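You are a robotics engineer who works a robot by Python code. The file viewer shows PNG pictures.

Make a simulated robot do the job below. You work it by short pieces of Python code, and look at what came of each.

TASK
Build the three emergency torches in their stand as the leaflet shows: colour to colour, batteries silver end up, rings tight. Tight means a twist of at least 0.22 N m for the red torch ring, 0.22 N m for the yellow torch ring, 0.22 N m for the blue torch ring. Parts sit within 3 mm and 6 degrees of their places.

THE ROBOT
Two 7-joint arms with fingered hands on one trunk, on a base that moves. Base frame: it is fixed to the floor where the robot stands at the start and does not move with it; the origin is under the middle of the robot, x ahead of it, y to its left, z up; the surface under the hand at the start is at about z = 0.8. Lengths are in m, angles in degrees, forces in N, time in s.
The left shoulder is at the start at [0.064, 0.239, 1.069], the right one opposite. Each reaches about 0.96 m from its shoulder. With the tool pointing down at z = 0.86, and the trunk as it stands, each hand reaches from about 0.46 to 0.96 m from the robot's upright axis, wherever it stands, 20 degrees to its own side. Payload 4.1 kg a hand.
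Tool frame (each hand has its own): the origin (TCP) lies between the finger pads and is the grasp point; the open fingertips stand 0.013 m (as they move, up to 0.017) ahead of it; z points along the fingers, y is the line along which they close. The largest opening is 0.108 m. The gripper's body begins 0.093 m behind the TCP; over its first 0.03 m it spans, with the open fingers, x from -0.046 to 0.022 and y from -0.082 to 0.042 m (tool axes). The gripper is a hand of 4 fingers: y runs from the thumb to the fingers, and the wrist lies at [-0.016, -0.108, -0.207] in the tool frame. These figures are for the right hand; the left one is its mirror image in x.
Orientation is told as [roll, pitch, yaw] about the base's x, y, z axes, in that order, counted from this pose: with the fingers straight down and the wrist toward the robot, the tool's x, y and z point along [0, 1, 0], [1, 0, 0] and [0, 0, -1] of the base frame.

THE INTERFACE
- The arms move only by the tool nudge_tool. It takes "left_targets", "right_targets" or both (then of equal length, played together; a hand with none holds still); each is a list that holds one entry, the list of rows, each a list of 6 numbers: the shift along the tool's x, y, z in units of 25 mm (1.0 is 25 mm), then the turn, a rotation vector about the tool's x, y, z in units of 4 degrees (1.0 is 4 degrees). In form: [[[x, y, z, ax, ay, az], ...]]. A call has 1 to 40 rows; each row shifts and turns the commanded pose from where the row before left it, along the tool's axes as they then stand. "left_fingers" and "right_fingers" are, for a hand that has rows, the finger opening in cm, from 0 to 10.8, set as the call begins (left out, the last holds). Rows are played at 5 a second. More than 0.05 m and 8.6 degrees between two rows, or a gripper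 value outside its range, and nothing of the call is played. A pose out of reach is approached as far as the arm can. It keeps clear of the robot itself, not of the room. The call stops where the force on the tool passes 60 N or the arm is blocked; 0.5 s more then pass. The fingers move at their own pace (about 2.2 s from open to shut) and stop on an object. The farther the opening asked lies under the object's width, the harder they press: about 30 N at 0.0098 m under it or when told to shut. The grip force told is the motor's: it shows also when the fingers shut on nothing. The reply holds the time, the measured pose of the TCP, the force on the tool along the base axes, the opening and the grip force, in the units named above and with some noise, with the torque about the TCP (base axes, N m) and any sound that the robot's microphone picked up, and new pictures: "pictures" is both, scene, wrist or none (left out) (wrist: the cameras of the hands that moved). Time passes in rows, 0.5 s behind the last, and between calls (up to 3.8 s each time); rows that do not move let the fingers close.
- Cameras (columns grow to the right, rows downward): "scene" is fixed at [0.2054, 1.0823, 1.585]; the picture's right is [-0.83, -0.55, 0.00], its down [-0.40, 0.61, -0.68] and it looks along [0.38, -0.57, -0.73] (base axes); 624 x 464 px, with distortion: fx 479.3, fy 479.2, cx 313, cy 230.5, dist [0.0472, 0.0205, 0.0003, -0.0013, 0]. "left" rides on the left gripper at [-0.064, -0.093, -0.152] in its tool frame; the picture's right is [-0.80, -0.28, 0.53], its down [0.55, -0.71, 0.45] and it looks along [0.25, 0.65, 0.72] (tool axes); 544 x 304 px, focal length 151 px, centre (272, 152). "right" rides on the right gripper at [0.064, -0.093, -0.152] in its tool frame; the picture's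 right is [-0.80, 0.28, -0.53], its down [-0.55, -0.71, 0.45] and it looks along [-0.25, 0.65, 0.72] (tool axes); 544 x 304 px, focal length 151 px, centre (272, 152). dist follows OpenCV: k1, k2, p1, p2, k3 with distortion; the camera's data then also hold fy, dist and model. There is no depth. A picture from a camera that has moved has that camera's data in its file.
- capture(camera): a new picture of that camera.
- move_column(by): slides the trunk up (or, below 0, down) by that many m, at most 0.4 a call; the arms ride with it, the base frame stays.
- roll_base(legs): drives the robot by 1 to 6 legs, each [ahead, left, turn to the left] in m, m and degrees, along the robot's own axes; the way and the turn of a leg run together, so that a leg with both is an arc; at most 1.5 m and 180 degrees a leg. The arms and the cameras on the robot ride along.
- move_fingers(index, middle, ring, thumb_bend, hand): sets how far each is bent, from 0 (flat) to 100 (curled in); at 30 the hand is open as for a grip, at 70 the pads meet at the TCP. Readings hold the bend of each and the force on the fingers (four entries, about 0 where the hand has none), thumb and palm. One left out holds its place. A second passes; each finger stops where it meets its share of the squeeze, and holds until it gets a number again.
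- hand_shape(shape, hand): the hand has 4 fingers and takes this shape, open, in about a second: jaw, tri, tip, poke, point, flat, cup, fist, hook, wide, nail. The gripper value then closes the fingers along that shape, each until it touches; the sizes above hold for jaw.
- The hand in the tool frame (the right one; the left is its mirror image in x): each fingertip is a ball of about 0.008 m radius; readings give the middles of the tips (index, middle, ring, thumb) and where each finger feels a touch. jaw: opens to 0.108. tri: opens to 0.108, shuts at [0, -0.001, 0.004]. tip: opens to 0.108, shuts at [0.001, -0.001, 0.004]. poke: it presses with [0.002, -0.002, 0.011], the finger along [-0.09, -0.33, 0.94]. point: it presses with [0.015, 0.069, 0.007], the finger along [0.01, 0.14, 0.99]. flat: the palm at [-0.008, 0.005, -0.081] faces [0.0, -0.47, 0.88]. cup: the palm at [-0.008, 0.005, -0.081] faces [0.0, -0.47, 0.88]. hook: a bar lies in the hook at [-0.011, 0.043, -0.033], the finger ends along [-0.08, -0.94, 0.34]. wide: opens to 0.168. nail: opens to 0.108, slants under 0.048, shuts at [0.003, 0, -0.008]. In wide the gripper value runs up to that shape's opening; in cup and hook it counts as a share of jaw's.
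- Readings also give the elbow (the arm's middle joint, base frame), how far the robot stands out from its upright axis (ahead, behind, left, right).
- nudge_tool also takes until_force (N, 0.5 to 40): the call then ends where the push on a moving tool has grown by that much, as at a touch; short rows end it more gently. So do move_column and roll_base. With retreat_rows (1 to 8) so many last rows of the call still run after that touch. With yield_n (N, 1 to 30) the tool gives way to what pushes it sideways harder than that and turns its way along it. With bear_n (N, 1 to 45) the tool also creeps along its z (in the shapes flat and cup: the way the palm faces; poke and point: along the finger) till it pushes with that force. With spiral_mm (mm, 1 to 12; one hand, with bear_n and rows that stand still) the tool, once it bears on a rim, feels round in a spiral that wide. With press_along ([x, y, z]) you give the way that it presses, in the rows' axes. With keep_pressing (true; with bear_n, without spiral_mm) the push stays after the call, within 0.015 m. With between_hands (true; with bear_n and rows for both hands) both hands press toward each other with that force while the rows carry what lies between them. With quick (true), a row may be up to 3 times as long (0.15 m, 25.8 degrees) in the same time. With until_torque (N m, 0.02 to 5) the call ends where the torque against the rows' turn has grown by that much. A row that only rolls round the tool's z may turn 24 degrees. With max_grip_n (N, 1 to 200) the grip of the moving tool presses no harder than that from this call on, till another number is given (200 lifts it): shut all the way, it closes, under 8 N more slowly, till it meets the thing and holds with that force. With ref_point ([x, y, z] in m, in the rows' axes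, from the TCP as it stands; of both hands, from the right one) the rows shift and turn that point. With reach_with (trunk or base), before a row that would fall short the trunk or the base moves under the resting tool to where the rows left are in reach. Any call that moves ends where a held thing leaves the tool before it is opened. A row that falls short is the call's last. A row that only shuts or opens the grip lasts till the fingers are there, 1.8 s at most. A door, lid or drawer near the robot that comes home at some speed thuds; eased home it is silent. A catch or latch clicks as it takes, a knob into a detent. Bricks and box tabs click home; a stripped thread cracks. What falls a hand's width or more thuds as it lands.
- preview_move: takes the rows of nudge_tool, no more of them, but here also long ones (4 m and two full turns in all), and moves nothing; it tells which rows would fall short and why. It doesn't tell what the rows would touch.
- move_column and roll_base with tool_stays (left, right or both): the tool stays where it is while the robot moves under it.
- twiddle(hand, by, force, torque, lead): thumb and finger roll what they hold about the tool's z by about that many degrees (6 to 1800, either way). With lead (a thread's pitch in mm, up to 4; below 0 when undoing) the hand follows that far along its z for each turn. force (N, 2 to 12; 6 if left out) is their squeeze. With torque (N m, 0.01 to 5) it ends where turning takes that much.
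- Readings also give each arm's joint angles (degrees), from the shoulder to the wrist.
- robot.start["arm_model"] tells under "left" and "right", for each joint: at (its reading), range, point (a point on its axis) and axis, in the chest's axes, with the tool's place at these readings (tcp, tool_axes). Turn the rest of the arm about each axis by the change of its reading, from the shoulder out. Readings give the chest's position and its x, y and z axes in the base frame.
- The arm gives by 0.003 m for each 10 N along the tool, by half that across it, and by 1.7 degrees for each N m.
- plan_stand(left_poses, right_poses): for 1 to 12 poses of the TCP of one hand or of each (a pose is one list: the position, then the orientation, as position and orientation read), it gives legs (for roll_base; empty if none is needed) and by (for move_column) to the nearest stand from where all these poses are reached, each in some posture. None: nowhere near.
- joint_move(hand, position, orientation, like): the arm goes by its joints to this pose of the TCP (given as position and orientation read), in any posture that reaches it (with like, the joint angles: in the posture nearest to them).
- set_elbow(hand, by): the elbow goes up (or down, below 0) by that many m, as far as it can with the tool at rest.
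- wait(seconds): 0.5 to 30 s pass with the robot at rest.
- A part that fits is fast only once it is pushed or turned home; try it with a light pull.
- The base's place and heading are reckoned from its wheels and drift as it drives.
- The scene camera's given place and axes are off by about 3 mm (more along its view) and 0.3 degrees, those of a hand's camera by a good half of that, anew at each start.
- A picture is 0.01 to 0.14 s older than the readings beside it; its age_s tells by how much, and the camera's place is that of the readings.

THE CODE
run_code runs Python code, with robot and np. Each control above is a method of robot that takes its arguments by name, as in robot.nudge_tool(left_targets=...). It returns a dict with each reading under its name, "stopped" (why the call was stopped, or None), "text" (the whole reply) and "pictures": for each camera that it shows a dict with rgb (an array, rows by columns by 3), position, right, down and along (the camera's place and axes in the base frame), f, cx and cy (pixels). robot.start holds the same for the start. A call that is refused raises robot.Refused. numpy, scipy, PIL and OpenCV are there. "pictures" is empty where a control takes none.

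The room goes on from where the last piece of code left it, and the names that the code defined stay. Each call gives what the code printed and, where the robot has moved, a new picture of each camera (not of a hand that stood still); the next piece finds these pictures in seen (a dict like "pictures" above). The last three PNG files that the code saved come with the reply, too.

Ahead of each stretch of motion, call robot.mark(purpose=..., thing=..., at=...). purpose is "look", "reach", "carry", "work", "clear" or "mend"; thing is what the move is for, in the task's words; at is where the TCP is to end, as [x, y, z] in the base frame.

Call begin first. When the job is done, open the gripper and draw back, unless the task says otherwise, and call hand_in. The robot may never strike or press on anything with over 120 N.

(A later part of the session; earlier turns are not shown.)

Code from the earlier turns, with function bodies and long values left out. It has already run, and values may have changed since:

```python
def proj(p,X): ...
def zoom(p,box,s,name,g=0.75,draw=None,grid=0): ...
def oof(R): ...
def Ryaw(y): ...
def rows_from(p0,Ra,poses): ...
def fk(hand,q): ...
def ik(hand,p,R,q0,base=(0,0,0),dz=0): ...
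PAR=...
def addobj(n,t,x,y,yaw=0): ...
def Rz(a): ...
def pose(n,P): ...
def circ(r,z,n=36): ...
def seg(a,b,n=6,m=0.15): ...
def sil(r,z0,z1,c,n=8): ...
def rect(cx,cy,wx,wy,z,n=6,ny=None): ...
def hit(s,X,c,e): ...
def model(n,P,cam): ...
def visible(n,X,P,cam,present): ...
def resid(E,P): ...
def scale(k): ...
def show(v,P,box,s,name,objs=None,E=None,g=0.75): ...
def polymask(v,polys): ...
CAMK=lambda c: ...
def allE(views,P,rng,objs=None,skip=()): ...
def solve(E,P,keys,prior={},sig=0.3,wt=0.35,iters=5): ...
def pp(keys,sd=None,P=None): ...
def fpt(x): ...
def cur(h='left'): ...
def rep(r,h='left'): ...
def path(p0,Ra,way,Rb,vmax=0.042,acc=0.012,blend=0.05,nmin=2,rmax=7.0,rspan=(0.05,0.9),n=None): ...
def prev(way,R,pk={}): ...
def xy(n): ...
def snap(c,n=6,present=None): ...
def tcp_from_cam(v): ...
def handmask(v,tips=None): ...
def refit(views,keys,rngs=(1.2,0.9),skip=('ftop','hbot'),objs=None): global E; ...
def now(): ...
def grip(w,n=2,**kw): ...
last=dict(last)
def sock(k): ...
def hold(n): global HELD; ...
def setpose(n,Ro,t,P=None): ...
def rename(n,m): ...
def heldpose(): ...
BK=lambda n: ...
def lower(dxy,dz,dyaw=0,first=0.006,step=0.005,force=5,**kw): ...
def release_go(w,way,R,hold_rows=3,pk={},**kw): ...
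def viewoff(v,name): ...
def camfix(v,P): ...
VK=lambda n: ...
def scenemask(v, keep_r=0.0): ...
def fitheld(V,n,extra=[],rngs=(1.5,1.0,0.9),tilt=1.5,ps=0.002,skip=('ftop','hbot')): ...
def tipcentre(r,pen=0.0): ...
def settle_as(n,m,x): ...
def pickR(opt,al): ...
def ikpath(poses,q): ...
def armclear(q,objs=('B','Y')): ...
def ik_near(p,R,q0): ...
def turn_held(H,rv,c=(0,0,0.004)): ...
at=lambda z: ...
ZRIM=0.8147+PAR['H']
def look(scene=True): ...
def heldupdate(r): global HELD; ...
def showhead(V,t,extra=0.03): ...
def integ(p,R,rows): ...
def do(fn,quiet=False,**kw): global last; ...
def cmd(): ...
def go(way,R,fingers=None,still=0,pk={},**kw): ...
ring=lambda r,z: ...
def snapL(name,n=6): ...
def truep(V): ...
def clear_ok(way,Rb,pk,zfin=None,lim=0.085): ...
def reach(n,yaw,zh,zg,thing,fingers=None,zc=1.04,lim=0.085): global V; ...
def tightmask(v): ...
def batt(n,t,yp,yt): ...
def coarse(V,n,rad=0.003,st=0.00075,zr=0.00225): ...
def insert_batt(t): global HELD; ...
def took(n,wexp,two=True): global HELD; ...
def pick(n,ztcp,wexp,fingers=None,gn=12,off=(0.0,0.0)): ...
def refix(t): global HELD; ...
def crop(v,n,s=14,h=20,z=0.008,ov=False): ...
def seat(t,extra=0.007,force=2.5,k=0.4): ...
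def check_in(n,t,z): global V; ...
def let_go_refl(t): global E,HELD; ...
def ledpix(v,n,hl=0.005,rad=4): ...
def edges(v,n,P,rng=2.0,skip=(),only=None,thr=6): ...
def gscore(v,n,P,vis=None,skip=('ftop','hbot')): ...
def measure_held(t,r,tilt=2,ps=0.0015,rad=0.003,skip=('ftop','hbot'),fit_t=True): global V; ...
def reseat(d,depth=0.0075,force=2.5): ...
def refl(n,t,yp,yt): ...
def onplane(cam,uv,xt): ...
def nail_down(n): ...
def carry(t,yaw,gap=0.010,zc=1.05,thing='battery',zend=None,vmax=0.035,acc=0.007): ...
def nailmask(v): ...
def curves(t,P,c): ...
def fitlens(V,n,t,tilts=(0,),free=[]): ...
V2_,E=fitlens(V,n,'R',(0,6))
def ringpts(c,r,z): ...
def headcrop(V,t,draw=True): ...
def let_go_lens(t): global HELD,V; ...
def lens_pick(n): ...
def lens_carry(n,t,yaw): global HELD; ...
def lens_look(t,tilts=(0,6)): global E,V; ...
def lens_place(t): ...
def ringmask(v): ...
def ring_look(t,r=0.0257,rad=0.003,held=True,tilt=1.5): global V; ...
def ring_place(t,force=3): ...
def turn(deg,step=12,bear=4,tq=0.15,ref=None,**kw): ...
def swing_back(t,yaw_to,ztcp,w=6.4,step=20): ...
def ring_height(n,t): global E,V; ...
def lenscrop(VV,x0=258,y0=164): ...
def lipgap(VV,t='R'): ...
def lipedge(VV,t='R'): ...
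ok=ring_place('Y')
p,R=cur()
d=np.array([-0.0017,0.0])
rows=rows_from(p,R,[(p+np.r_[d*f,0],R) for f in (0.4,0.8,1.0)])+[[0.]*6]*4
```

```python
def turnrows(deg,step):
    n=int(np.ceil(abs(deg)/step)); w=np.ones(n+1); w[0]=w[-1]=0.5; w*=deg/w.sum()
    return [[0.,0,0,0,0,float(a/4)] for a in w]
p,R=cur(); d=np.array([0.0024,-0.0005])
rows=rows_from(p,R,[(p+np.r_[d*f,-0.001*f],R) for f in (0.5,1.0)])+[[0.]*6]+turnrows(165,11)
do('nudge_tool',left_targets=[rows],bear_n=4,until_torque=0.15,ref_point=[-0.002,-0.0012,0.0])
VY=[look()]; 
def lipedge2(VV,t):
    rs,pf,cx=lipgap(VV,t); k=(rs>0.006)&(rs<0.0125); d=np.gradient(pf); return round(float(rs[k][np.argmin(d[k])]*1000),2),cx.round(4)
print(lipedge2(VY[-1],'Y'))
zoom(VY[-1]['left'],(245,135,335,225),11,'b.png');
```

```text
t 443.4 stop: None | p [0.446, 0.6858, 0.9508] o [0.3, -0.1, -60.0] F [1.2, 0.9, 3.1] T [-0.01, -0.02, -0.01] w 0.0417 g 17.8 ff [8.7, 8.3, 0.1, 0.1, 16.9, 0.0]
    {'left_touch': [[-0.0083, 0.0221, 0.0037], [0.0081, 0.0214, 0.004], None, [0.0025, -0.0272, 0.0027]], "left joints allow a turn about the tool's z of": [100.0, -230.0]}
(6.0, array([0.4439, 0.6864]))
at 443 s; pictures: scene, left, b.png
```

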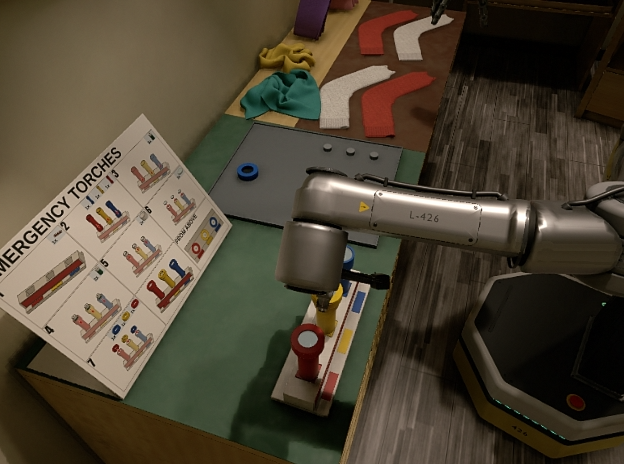

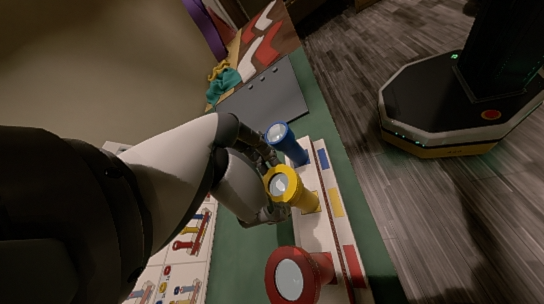

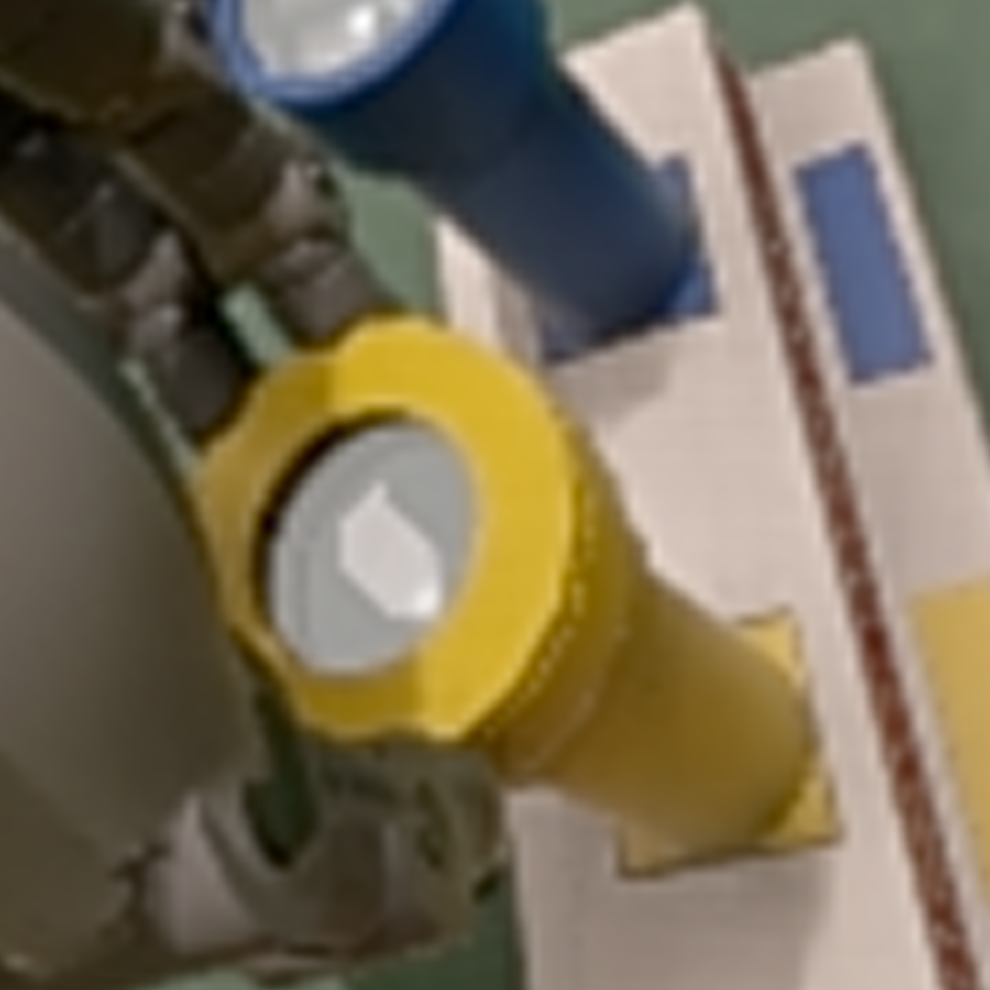

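```python
heldpose(); HELD=None
q=np.array(last['left_joint angles']); print(q)
for y in [-60,-70,-80,-90,-100,-110,-120,-130]:
    q=ik_near(np.r_[xy('Y'),0.947],Ryaw(y),q); print(y,np.round(q,0),armclear(q,('B','Y','R')))
rows=turnrows(-190,20)+turnrows(240,20)
print(robot.preview_move(left_targets=[rows])['text'])
```

```text
[ 73.6 108.1 -80.9  73.3 145.4 -81.6 -82.3]
-60 [ 73. 107. -81.  72. 145. -83. -83.] (array([0.122, 0.601, 1.192]), [0.268, 0.222, 0.206])
-70 [ 74. 104. -80.  67. 145. -90. -91.] (array([0.143, 0.601, 1.186]), [0.265, 0.222, 0.206])
-80 [ 74. 101. -80.  63. 143. -97. -99.] (array([0.164, 0.598, 1.18 ]), [0.259, 0.22, 0.206])
-90 [  75.   97.  -79.   59.  141. -104. -107.] (array([0.184, 0.595, 1.174]), [0.252, 0.216, 0.207])
-100 [  75.   95.  -79.   57.  138. -110. -115.] (array([0.202, 0.591, 1.17 ]), [0.244, 0.213, 0.208])
-110 [  76.   92.  -78.   55.  135. -115. -123.] (array([0.216, 0.587, 1.166]), [0.236, 0.211, 0.208])
-120 [  89.   90. -100.   54.  137. -115. -136.] (array([0.236, 0.575, 1.187]), [0.235, 0.214, 0.213])
-130 [  97.   87. -113.   55.  138. -115. -147.] (array([0.249, 0.564, 1.2  ]), [0.233, 0.215, 0.219])
every row is in reach
left fingertips at the last pose, as now bent (base frame): [[0.428, 0.664, 0.945], [0.446, 0.659, 0.945], [0.472, 0.682, 1.02], [0.459, 0.716, 0.946]]
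at 443 s; pictures: scene
```

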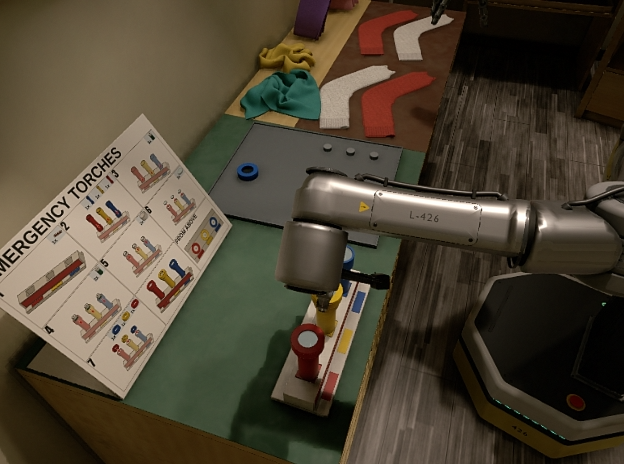

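```python
tot={'Y':165.}
def stroke(t,y0,y1,z,step,gn=16,tq=0.14):
    swing_back(t,y0,z,step=22)
    if last['stopped']: return False
    grip(0,n=3,max_grip_n=gn)
    ff=last['left_finger forces']
    if last['stopped'] or min(ff[0],ff[1])<3 or not 0.039<last['left_grip_width']<0.047: print('grip odd'); return False
    a=oof(cur()[1])[2]; turn(a-y1,step=step,bear=3,tq=tq); tot[t]+=a-oof(cur()[1])[2]; print('total',round(tot[t]))
    return not last['stopped']
turn(40,step=14,bear=3,tq=0.14); tot['Y']+=40
ok=not last['stopped']
ok=ok and stroke('Y',128,-100,0.9495,15)
ok=ok and stroke('Y',128,-100,0.9487,15)
VY.append(look()); print(lipedge2(VY[-1],'Y'))
zoom(VY[-1]['left'],(245,135,335,225),11,'b.png');
```

```text
t 444.8 stop: None | p [0.4457, 0.6856, 0.9507] o [0.3, -0.4, -99.9] F [-0.6, -2.7, 3.6] T [-0.03, -0.02, 0.04] w 0.0416 g 18.4 ff [9.7, 8.5, 0.1, 0.0, 15.3, 0.1]
    {'left_touch': [[-0.0082, 0.0229, 0.0043], [0.0088, 0.0203, 0.0031], None, [0.0023, -0.0266, 0.0028]], "left joints allow a turn about the tool's z of": [60.0, -270.0]}
t 449.4 stop: None | p [0.4443, 0.6883, 0.9476] o [-0.5, -0.4, 127.9] F [0.6, -0.4, 0.4] T [-0.03, -0.03, -0.04] w 0.0641 g 0.1 ff [0.0, 0.0, 0.0, 0.0, 0.1, 0.1]
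    {"left joints allow a turn about the tool's z of": [290.0, -40.0]}
    err mm [ 0.3  0.8 -1.9] deg [ 0.6 -0.1 -0.1]
t 451.1 stop: None | p [0.4444, 0.6896, 0.9469] o [-0.3, -0.4, 127.7] F [0.2, 0.3, -0.9] T [0.01, 0.01, 0.0] w 0.0433 g 16.4 ff [6.5, 8.4, 0.0, 0.1, 16.1, 0.1]
    {'left_mean force': [-0.12, 0.09, 0.21], 'left_touch': [[-0.0077, 0.0228, 0.0051], [0.0082, 0.0239, 0.0042], None, [0.0031, -0.026, 0.0027]], "left joints allow a turn about the tool's z of": [290.0, -40.0]}
    err mm [ 0.3  1.9 -2. ] deg [ 0.3  0.1 -0.3]
t 455.0 stop: None | p [0.4451, 0.6882, 0.9466] o [0.2, 0.2, -99.7] F [-0.8, -1.9, 3.0] T [-0.18, 0.02, 0.07] w 0.0414 g 16.4 ff [7.7, 9.3, 0.0, 0.0, 15.2, 0.1]
    {'left_touch': [[-0.0069, 0.0226, 0.004], [0.0089, 0.0244, 0.0049], None, [0.0018, -0.0256, 0.0026]], "left joints allow a turn about the tool's z of": [60.0, -110.0]}
total 432
t 459.6 stop: None | p [0.4449, 0.6882, 0.948] o [-0.2, -0.4, 128.1] F [0.3, -0.1, 0.7] T [0.05, -0.01, 0.0] w 0.0635 g 0.0 ff [0.0, 0.0, 0.1, 0.1, 0.0, 0.0]
    {"left joints allow a turn about the tool's z of": [290.0, 0.0]}
    err mm [ 0.9  0.7 -0.7] deg [0.4 0.1 0.1]
t 461.4 stop: None | p [0.4433, 0.6891, 0.9466] o [0.0, -0.4, 127.8] F [-0.4, -0.1, -0.5] T [-0.02, 0.01, 0.02] w 0.042 g 15.5 ff [7.5, 7.9, 0.1, 0.0, 15.6, 0.0]
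    {'left_mean force': [-0.18, 0.03, 0.09], 'left_touch': [[-0.009, 0.0237, 0.0039], [0.008, 0.0222, 0.0041], None, [0.0016, -0.0274, 0.0027]], "left joints allow a turn about the tool's z of": [290.0, 0.0]}
    err mm [-1.   1.4 -1.9] deg [ 0.2  0.2 -0.2]
t 465.2 stop: None | p [0.4441, 0.6886, 0.9454] o [0.1, -0.1, -99.7] F [0.1, -2.7, 3.3] T [-0.2, 0.02, 0.06] w 0.0411 g 15.6 ff [8.6, 9.6, 0.0, 0.1, 15.0, 0.0]
    {'left_touch': [[-0.0092, 0.0232, 0.0051], [0.0081, 0.0224, 0.0045], None, [0.0012, -0.0254, 0.0036]], "left joints allow a turn about the tool's z of": [60.0, -110.0]}
total 660
(9.0, array([0.4447, 0.6895]))
at 465 s; pictures: scene, left, b.png
```

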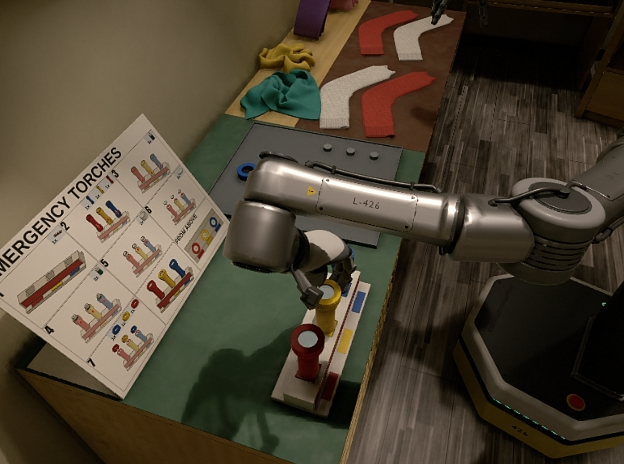

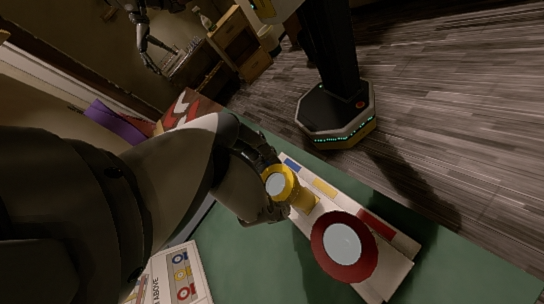

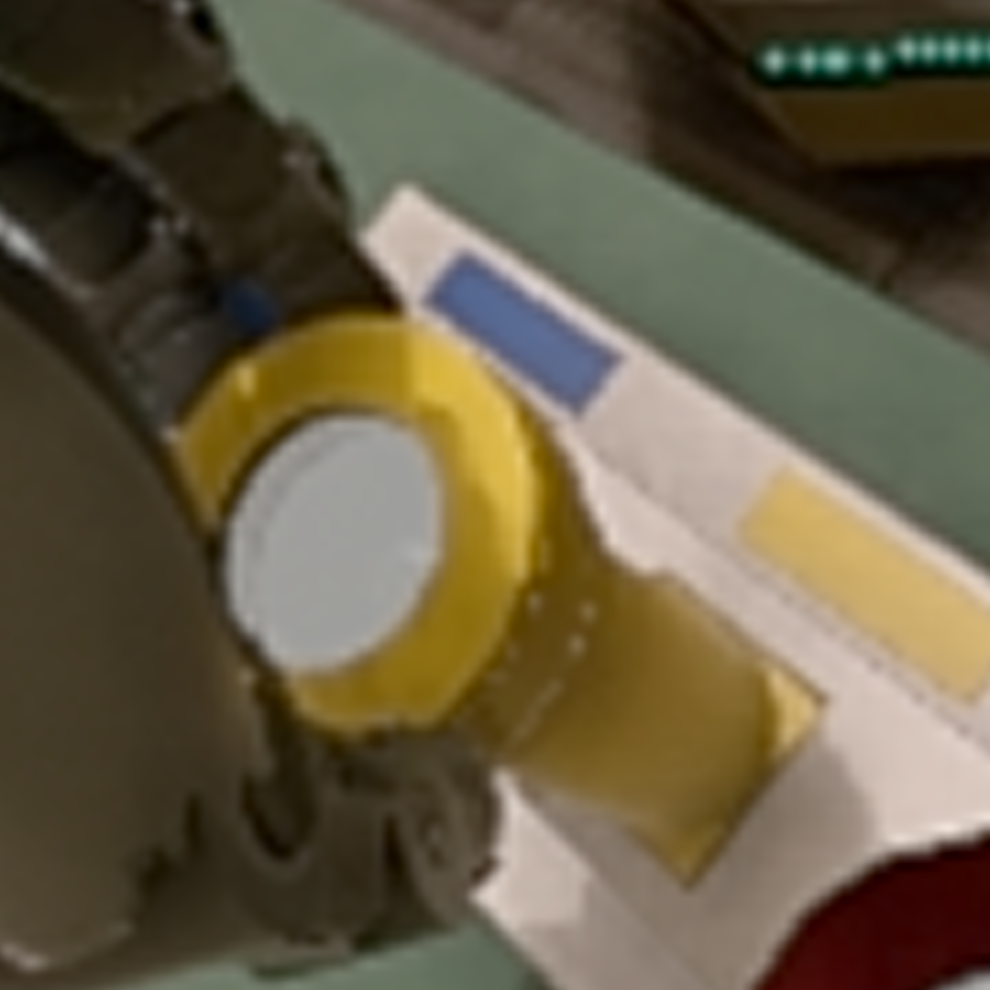

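```python
ok=stroke('Y',126,-100,0.9475,13)
if ok:
    VY.append(look()); print(lipedge2(VY[-1],'Y'))
    ok=stroke('Y',126,-100,0.9465,7)
VY.append(look()); print(lipedge2(VY[-1],'Y'))
print(last['text'][:300])
```

```text
t 469.9 stop: None | p [0.4432, 0.6867, 0.9462] o [-0.2, -0.8, 126.0] F [-0.6, 0.0, -0.5] T [-0.03, -0.04, 0.01] w 0.0655 g 0.0 ff [0.0, 0.1, 0.0, 0.0, 0.0, 0.0]
    {"left joints allow a turn about the tool's z of": [290.0, 0.0]}
    err mm [-0.8 -0.8 -1.3] deg [ 0.8  0.3 -0. ]
t 471.6 stop: None | p [0.4426, 0.6874, 0.9466] o [0.1, -0.8, 125.8] F [0.0, 0.3, -0.3] T [0.0, 0.03, -0.02] w 0.0428 g 16.3 ff [8.0, 7.5, 0.0, 0.1, 14.8, 0.2]
    {'left_mean force': [0.01, 0.1, 0.38], 'left_touch': [[-0.0077, 0.0244, 0.0056], [0.0082, 0.0246, 0.0037], None, [0.0033, -0.0258, 0.0029]], "left joints allow a turn about the tool's z of": [290.0, 0.0]}
    err mm [-1.2  0.1 -0.5] deg [ 0.4  0.5 -0.2]
t 475.9 stop: None | p [0.443, 0.6865, 0.9446] o [0.0, 0.1, -99.9] F [-0.5, -0.1, 4.1] T [-0.08, 0.0, 0.0] w 0.0423 g 16.0 ff [7.9, 8.5, 0.0, 0.0, 15.2, 0.0]
    {'left_touch': [[-0.0079, 0.0245, 0.004], [0.0083, 0.0236, 0.0042], None, [0.0032, -0.0254, 0.0031]], "left joints allow a turn about the tool's z of": [60.0, -110.0]}
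total 886
(9.5, array([0.444 , 0.6885]))
t 481.4 stop: None | p [0.4452, 0.6886, 0.9455] o [-0.2, -0.4, 126.3] F [-0.4, -0.3, 0.4] T [-0.01, 0.01, 0.01] w 0.0643 g 0.2 ff [0.0, 0.0, 0.1, 0.0, 0.0, 0.0]
    {"left joints allow a turn about the tool's z of": [290.0, 0.0]}
    err mm [ 1.2  1.1 -1. ] deg [0.4 0.1 0.3]
t 483.1 stop: None | p [0.4445, 0.6884, 0.9447] o [0.1, -0.5, 126.1] F [-0.5, -0.1, -0.3] T [-0.01, -0.02, -0.02] w 0.0429 g 16.2 ff [8.3, 7.5, 0.0, 0.0, 15.8, 0.0]
    {'left_mean force': [0.08, -0.11, 0.0], 'left_touch': [[-0.0085, 0.0225, 0.0036], [0.0079, 0.0239, 0.0037], None, [0.0011, -0.0258, 0.0034]], "left joints allow a turn about the tool's z of": [290.0, 0.0]}
    err mm [ 0.1  0.6 -1.5] deg [0.2 0.4 0. ]
t 490.8 stop: stopped in row 34 (left hand): the torque grew by the amount asked; the commanded pose is now the measured one | p [0.4451, 0.6875, 0.9444] o [0.1, -0.5, -99.3] F [-0.6, -0.8, 0.6] T [-0.1, 0.02, 0.05] w 0.0422 g 15.9 ff [9.2, 7.3, 0.0, 0.1, 15.1, 0.0]
    {'left_touch': [[-0.0078, 0.0232, 0.0035], [0.0075, 0.0232, 0.004], None, [0.0017, -0.0267, 0.0024]], "left joints allow a turn about the tool's z of": [10.0, -110.0]}
total 1111
(10.1, array([0.4456, 0.6893]))
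time: 490.8
left_position: [0.4451, 0.6875, 0.9444]
left_orientation: [0.1, -0.5, -99.3]
left_force: [-0.6, -0.8, 0.6]
left_wrist_torque: [-0.1, 0.02, 0.05]
left_grip_width: 0.0422
left_gripper_force: 15.9
left_shape: tri
left_bend: [55.0, 55.0, 100.0, 55.0]
left_finger forces: [9.2, 7.3, 0.0, 0.1,
at 491 s; pictures: scene
```

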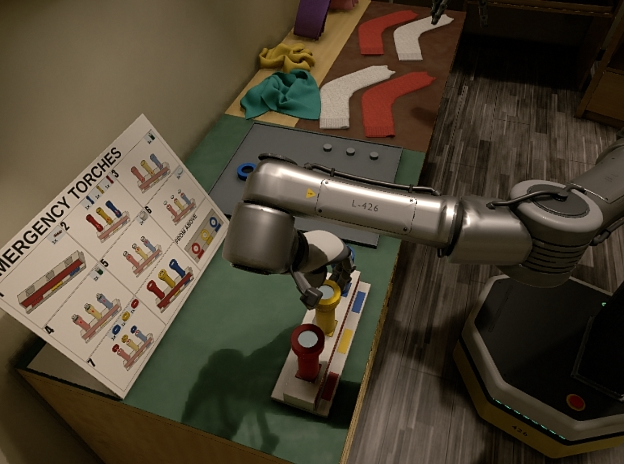

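```python
rows=[[0.]*6]*1+[[0.,0,0,0,0,0.5]]*7
r=robot.preview_move(left_targets=[rows]); print(r['text'])
if 'every row' in r['text']:
    do('nudge_tool',left_targets=[rows],left_fingers=0,max_grip_n=28,bear_n=3,until_torque=0.31)
    print(last['text'][:600])
```

```text
every row is in reach
left fingertips at the last pose, as now bent (base frame): [[0.425, 0.665, 0.94], [0.441, 0.658, 0.94], [0.471, 0.681, 1.015], [0.46, 0.715, 0.94]]
t 494.1 stop: None | p [0.4445, 0.6876, 0.9435] o [0.3, -0.4, -112.8] F [-2.3, -1.6, 4.6] T [-0.1, 0.04, 0.33] w 0.0377 g 27.9 ff [15.8, 14.9, 0.0, 0.0, 26.3, 0.0]
    {'left_touch': [[-0.0082, 0.0235, 0.0045], [0.0074, 0.0232, 0.004], None, [0.0019, -0.026, 0.0032]], "left joints allow a turn about the tool's z of": [50.0, -280.0]}
time: 494.1
left_position: [0.4445, 0.6876, 0.9435]
left_orientation: [0.3, -0.4, -112.8]
left_force: [-2.3, -1.6, 4.6]
left_wrist_torque: [-0.1, 0.04, 0.33]
left_grip_width: 0.0377
left_gripper_force: 27.9
left_shape: tri
left_bend: [55.0, 55.0, 100.0, 55.0]
left_finger forces: [15.8, 14.9, 0.0, 0.0, 26.3, 0.0]
left_fingertips: [[-0.0102, 0.028, 0.0045], [0.0086, 0.0283, 0.0039], [0.0272, -0.0051, -0.0713], [0.0025, -0.0315, 0.0028]]
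left_touch: [[-0.0082, 0.0235, 0.0045], [0.0074, 0.0232, 0.004], -, [0.0019, -0.026, 0.0032]]
left_joint angles: [71.2, 92.6, -72.2, 56.9, 133.0, -116.1, -124.2]
at 494 s; pictures: scene, left
```

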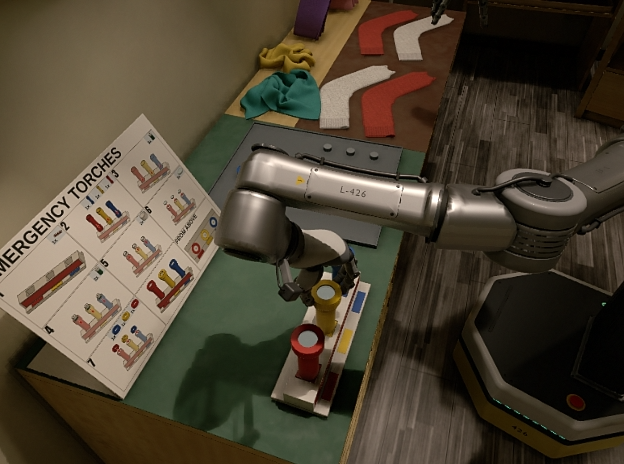

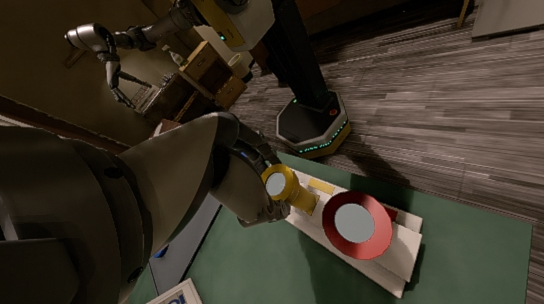

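```python
PAR['ringYh.x'],PAR['ringYh.y']=xy('Y'); PAR['ringYh.z']=ZRIM+0.003-PAR['hg']; PAR['ringYh.ax']=PAR['ringYh.ay']=0.
VY.append(look()); print(lipedge2(VY[-1],'Y'))
V=VY[-1]; P0=dict(PAR)
sd=refit(list(V.values()),VK(V['left']['name'])+['sx','sy','syaw'],(1.5,1.0),objs=['stand','B','R','ringB']); pp(['sx','sy','syaw'],sd)
for k in ('sx','sy','syaw'): PAR[k]=P0[k]
show(V['scene'],PAR,(255,235,395,425),5,'a.png',E=E)
p,R=cur()
rows=[[0.]*6]*3+rows_from(p,R,[(p+[0,0,z],Ryaw(-112.8+a)) for z,a in ((0.004,4),(0.011,11),(0.02,19))])
print(robot.preview_move(left_targets=[rows])['text'])
```

```text
(10.3, array([0.4444, 0.6894]))
rms 0.21 n 225
sx=443.48±0.21, sy=687.79±0.34, syaw=14.27±0.13
every row is in reach
left fingertips at the last pose, as now bent (base frame): [[0.432, 0.66, 0.958], [0.451, 0.659, 0.958], [0.472, 0.69, 1.033], [0.45, 0.718, 0.959]]
at 494 s; pictures: scene, a.png
```

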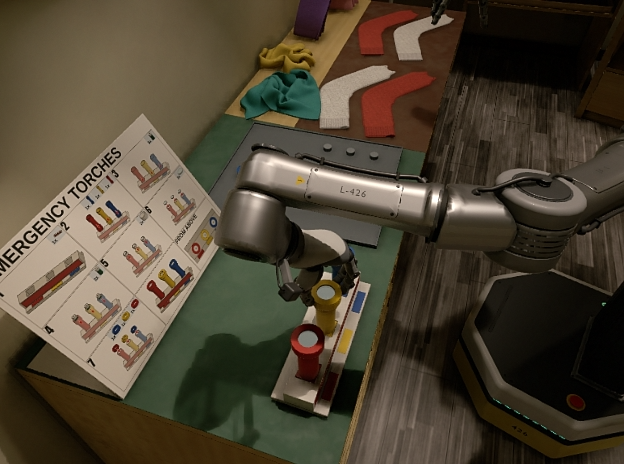

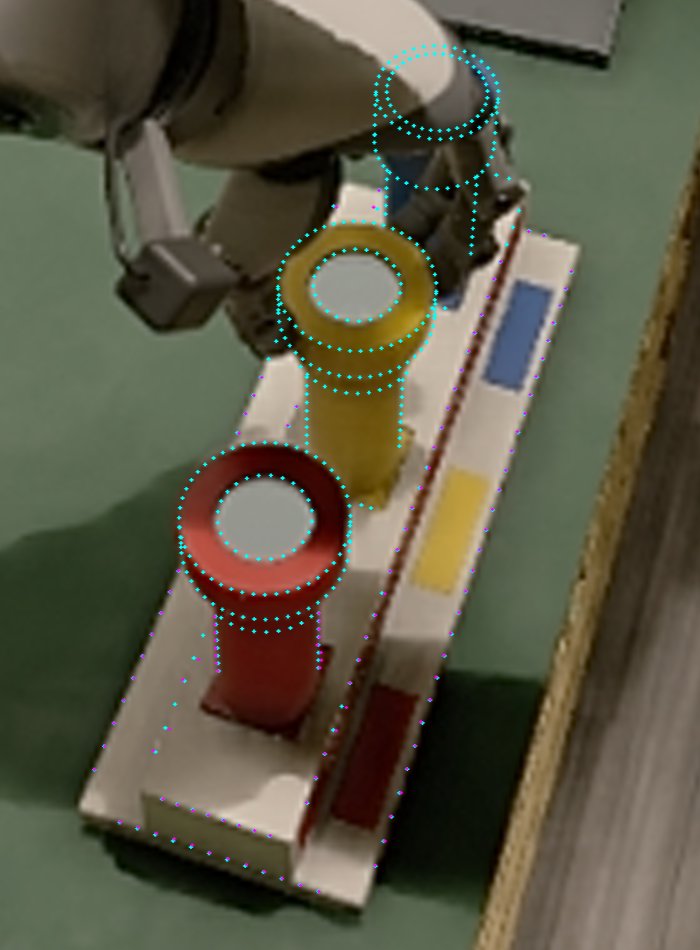

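```python
robot.mark(purpose='clear',thing='yellow torch ring',at=[float(p[0]),float(p[1]),float(p[2]+0.02)])
do('nudge_tool',left_targets=[rows],left_fingers=6.8)
ok=reach('ringB',15,0.858,0.8243,'blue torch ring',fingers=6.8,zc=1.015); print(ok)
if ok:
    u=proj(camfix(V['left'],PAR),np.r_[xy('ringB'),0.82])[0].round().astype(int); show(V['left'],PAR,(u[0]-45,u[1]-45,u[0]+45,u[1]+45),10,'a.png',E=E)
```

```text
t 497.2 stop: None | p [0.4435, 0.6878, 0.963] o [-0.1, 0.3, -94.5] F [0.7, -0.3, 0.3] T [-0.01, -0.01, 0.0] w 0.0679 g 0.1 ff [0.0, 0.0, 0.0, 0.0, 0.1, 0.0]
    {"left joints allow a turn about the tool's z of": [70.0, -220.0]}
    err mm [-1.   0.2 -0.5] deg [ 0.3  0.1 -0.7]
rows 34 arm clearance 0.192 q [ 81.  55. -94.  66.  71. -45.  56.]
every row is in reach
t 505.3 stop: None | p [0.847, 0.4033, 0.8565] o [0.0, -0.2, 14.2] F [0.1, 0.2, -0.6] T [-0.01, -0.01, 0.02] w 0.0679 g 0.1 ff [0.0, 0.0, 0.0, 0.1, 0.0, 0.0]
    {"left joints allow a turn about the tool's z of": [50.0, -60.0]}
    err mm [-2.5 -6.2 -1.5] deg [ 0.1 -0.2 -0.8]
[ 86.9  58.1 -99.1  70.4  74.3 -45.2  57.9] [0.41  0.446 1.111] [0.202, 0.269, 0.344]
rms 0.298 n 515
ringB shift [ 0.3 -0.1] edge pts 81 true-cmd [-0.1  2.3  1.1]
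True
at 505 s; pictures: scene, left, a.png
```

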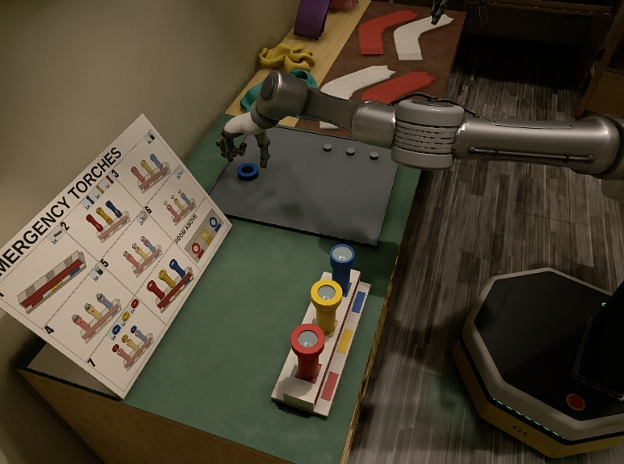

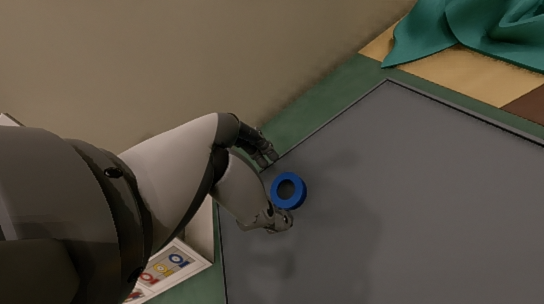

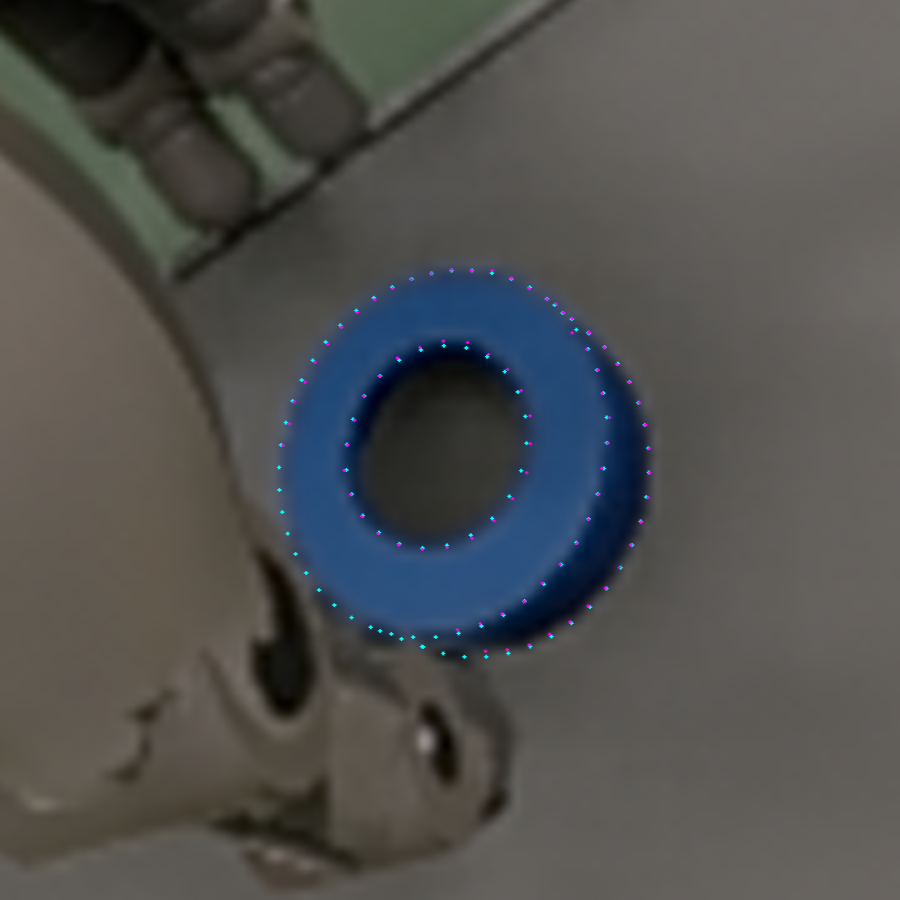

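```python
ok=pick('ringB',0.8240,0.0514,gn=18); print(ok,HELD[0] if HELD else None, HELD[2] if HELD else None)
q=np.array(last['left_joint angles'])
p,R=cmd()
for s in np.linspace(0,1,12):
    q=ik_near(np.r_[p[:2]+(xy('B')-p[:2])*s,1.015],Ryaw(15+85*s),q)
print(q.round(0))
for y in [100,115,130,115,100,60,30,0,-30,-60,-80,-100,-110,-120]:
    q=ik_near(np.r_[xy('B'),0.948],Ryaw(y),q); print(y,np.round(q,0),armclear(q,('B','Y','R')))
```

```text
t 506.6 stop: None | p [0.8496, 0.4109, 0.8241] o [0.0, 0.2, 14.1] F [-0.5, 0.2, 0.5] T [-0.02, 0.01, 0.01] w 0.0679 g 0.0 ff [0.0, 0.0, 0.0, 0.0, 0.1, 0.0]
    {"left joints allow a turn about the tool's z of": [40.0, -60.0]}
    err mm [-0.1  1.5  0.1] deg [-0.   0.2  0.1]
t 508.7 stop: None | p [0.8494, 0.4104, 0.8233] o [0.0, 0.1, 14.0] F [0.2, 0.2, -0.3] T [-0.01, 0.0, 0.01] w 0.0421 g 18.1 ff [9.2, 7.4, 0.0, 0.0, 16.8, 0.0]
    {'left_mean force': [0.07, 0.08, 0.09], 'left_touch': [[-0.0078, 0.0246, 0.0039], [0.0067, 0.0218, 0.004], None, [0.0022, -0.0269, 0.0032]], "left joints allow a turn about the tool's z of": [40.0, -60.0]}
    err mm [-0.3  0.6 -0.7] deg [-0.  0. -0.]
tips [[-0.0099, 0.0288, 0.004], [0.0103, 0.0266, 0.0043], [0.0266, -0.0065, -0.0692], [0.0036, -0.0323, 0.0032]] centre [-0.003  -0.0017  0.0313]
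True ringBh [-0.003  -0.0017  0.0129]
[ 105.  104. -100.  119.   79. -109.  129.]
100 [  99.  104. -105.  122.   75. -101.  134.] (array([0.145, 0.595, 1.205]), [0.223, 0.266, 0.321])
115 [ 100.  100. -105.  117.   83. -107.  146.] (array([0.171, 0.589, 1.208]), [0.223, 0.263, 0.318])
130 [ 100.   96. -104.  111.   92. -111.  158.] (array([0.192, 0.582, 1.211]), [0.222, 0.259, 0.313])
115 [ 100.  100. -105.  117.   83. -107.  146.] (array([0.171, 0.589, 1.208]), [0.223, 0.263, 0.318])
100 [  99.  104. -105.  122.   75. -101.  134.] (array([0.145, 0.595, 1.205]), [0.223, 0.266, 0.321])
60 [  98.  115. -106.  129.   61.  -78.   98.] (array([0.068, 0.601, 1.193]), [0.223, 0.257, 0.313])
30 [  98.  122. -107.  128.   65.  -57.   64.] (array([0.024, 0.598, 1.185]), [0.223, 0.241, 0.285])
0 [ 103.  124. -108.  120.   90.  -47.   18.] (array([0.015, 0.598, 1.177]), [0.223, 0.224, 0.253])
-30 [ 112.  120. -113.  106.  120.  -55.  -31.] (array([0.045, 0.603, 1.178]), [0.223, 0.211, 0.225])
-60 [ 111.  110. -115.   90.  141.  -72.  -70.] (array([0.103, 0.599, 1.201]), [0.223, 0.207, 0.212])
-80 [ 107.  103. -114.   82.  147.  -84.  -90.] (array([0.148, 0.592, 1.211]), [0.223, 0.207, 0.213])
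-100 [ 104.   97. -113.   75.  147.  -95. -107.] (array([0.188, 0.582, 1.215]), [0.223, 0.21, 0.222])
-110 [ 103.   94. -112.   74.  146. -100. -115.] (array([0.205, 0.577, 1.216]), [0.222, 0.213, 0.229])
-120 [ 103.   92. -112.   73.  144. -104. -123.] (array([0.218, 0.572, 1.216]), [0.221, 0.216, 0.237])
at 509 s; pictures: scene, left
```

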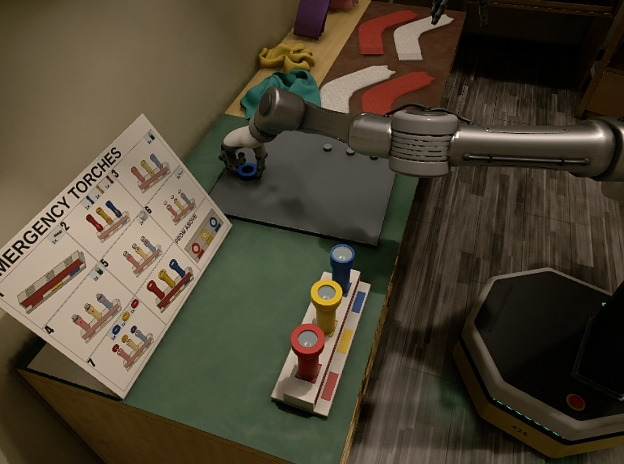

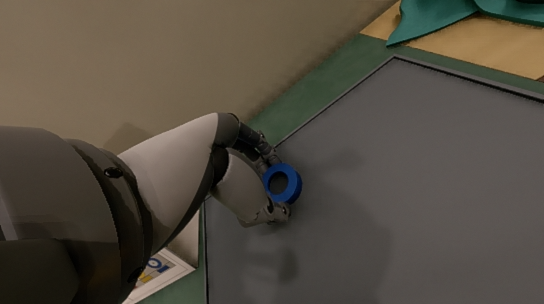

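```python
ok=carry('B',100,gap=0.006,zc=1.01,thing='blue torch ring',zend=0.95); print(ok)
if ok: ring_look('B')
```

```text
every row is in reach
t 514.8 stop: None | p [0.4613, 0.6005, 0.9639] o [0.1, -0.2, 100.2] F [0.2, 0.0, 0.5] T [0.0, 0.03, -0.03] w 0.0413 g 17.9 ff [9.4, 7.9, 0.0, 0.1, 16.3, 0.1]
    {'left_mean force': [0.18, 0.15, -0.31], 'left_touch': [[-0.0089, 0.024, 0.0043], [0.0066, 0.0217, 0.004], None, [0.0007, -0.0271, 0.0031]], "left joints allow a turn about the tool's z of": [280.0, -50.0]}
    err mm [-1.7 -0.8  1.3] deg [0.2 0.1 0.2]
True
tip centre [-0.0039 -0.0019  0.0313]
rms 0.312 n 604
coarse [(308, [-0.8, 0.7, -0.7]), (306, [-0.8, 1.5, -2.2]), (306, [-0.8, 0.7, -1.5])] at 0: 297
pred ringBh.x=465.87, ringBh.y=600.77, ringBh.z=950.09, ringBh.ax=0.28, ringBh.ay=0.15
rms 0.304 n 670
ringBh.x=465.71±0.55, ringBh.y=600.86±0.73, ringBh.z=950.39±1.06, ringBh.ax=0.70±1.15, ringBh.ay=0.97±1.11, v76.x=0.45±0.36, v76.y=0.10±0.40, v76.z=-0.61±0.44, v76.rx=-0.00±0.06, v76.ry=-0.01±0.06, v76.rz=-0.02±0.06, B.x=466.02±0.37, B.y=600.46±0.43
offset [-0.31  0.4 ] bottom above rim 6.65
at 515 s; pictures: scene, left, a.png, b.png
```

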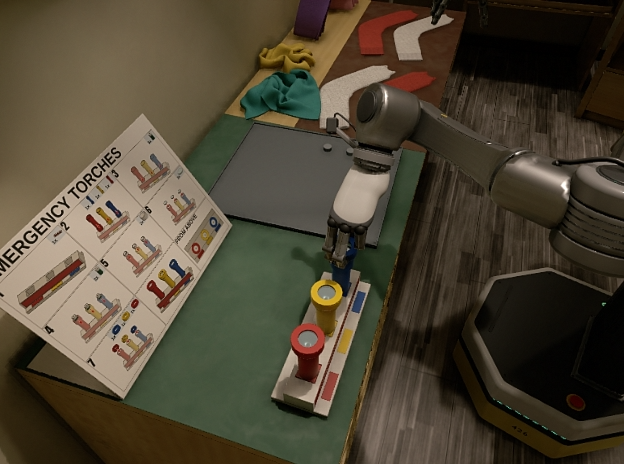

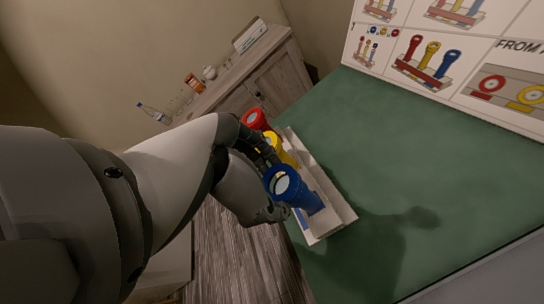

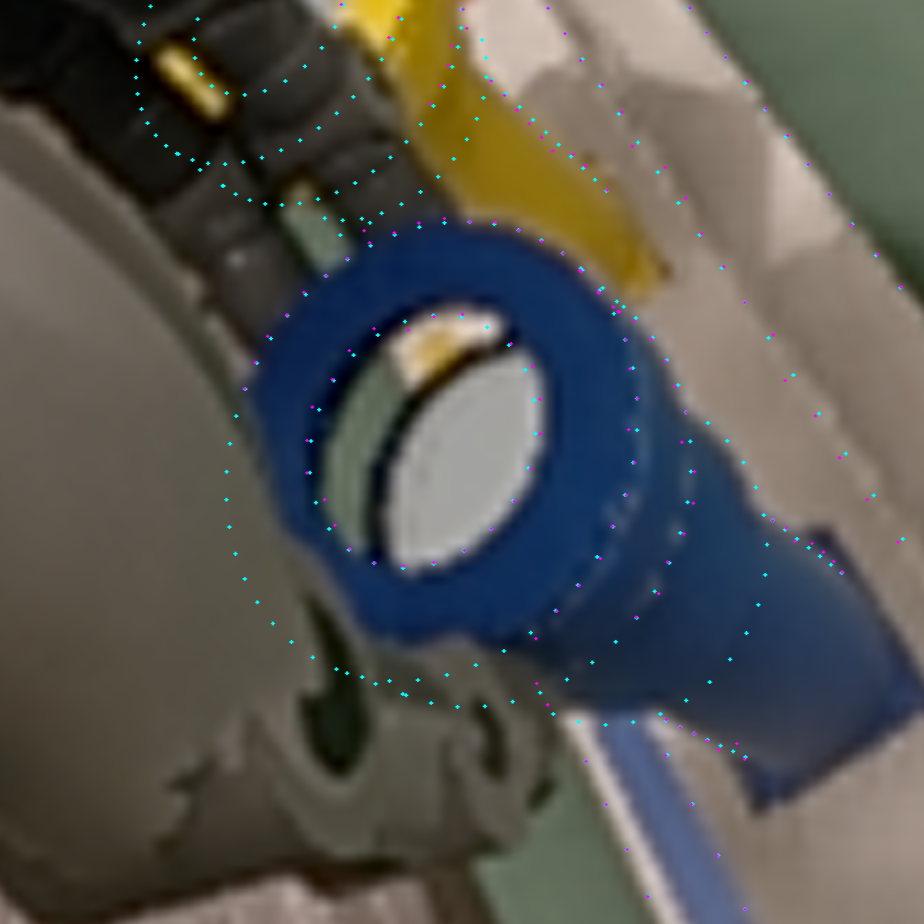

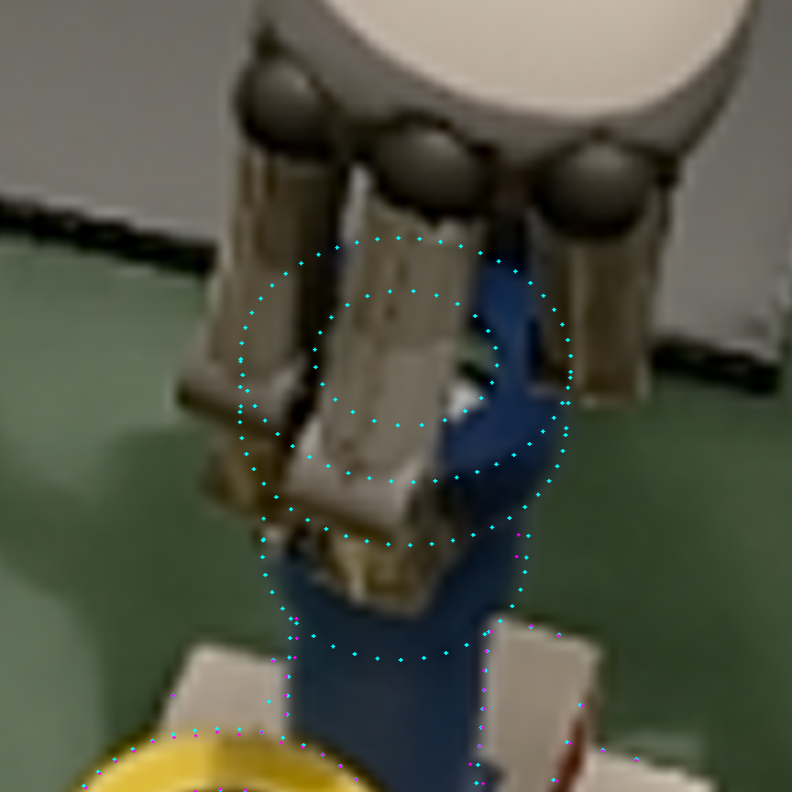

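```python
p,R=cur(); d=np.array([-0.0004,-0.0003]); gap=0.0066
zs=np.linspace(0,-gap-0.012,int((gap+0.012)/0.002)+2)[1:]
do('nudge_tool',left_targets=[rows_from(p,R,[(p+np.r_[d,z],R) for z in zs])],until_force=3)
ring_look('B',rad=0.0015)
```

```text
t 516.5 stop: stopped in row 6 (left hand): the force on the tool changed by as much as was asked; the commanded pose now lies on the row's line, as far along as the tool got | p [0.4623, 0.6001, 0.9569] o [0.1, -0.1, 100.2] F [-0.6, -0.2, 1.4] T [-0.01, -0.02, 0.01] w 0.0413 g 17.7 ff [10.2, 6.7, 0.1, 0.0, 16.2, 0.0]
    {'left_touch': [[-0.0069, 0.0253, 0.0039], [0.0071, 0.0214, 0.0036], None, [0.0004, -0.0254, 0.0031]], "left joints allow a turn about the tool's z of": [290.0, -50.0]}
tip centre [-0.0022 -0.0015  0.0313]
rms 0.321 n 602
coarse [(298, [0.8, 0.8, -0.7]), (296, [0.0, 1.5, -2.2]), (294, [0.8, 0.8, -1.5])] at 0: 259
pred ringBh.x=466.07, ringBh.y=600.15, ringBh.z=943.16, ringBh.ax=0.18, ringBh.ay=0.13
rms 0.319 n 670
ringBh.x=465.94±0.55, ringBh.y=600.41±0.74, ringBh.z=943.45±1.08, ringBh.ax=0.49±1.17, ringBh.ay=0.49±1.15, v77.x=0.30±0.36, v77.y=-0.55±0.40, v77.z=-0.79±0.43, v77.rx=-0.04±0.06, v77.ry=-0.00±0.06, v77.rz=-0.03±0.06, B.x=465.95±0.37, B.y=600.43±0.43
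offset [-0.01 -0.02] bottom above rim -0.29
at 516 s; pictures: scene, left, a.png, b.png
```

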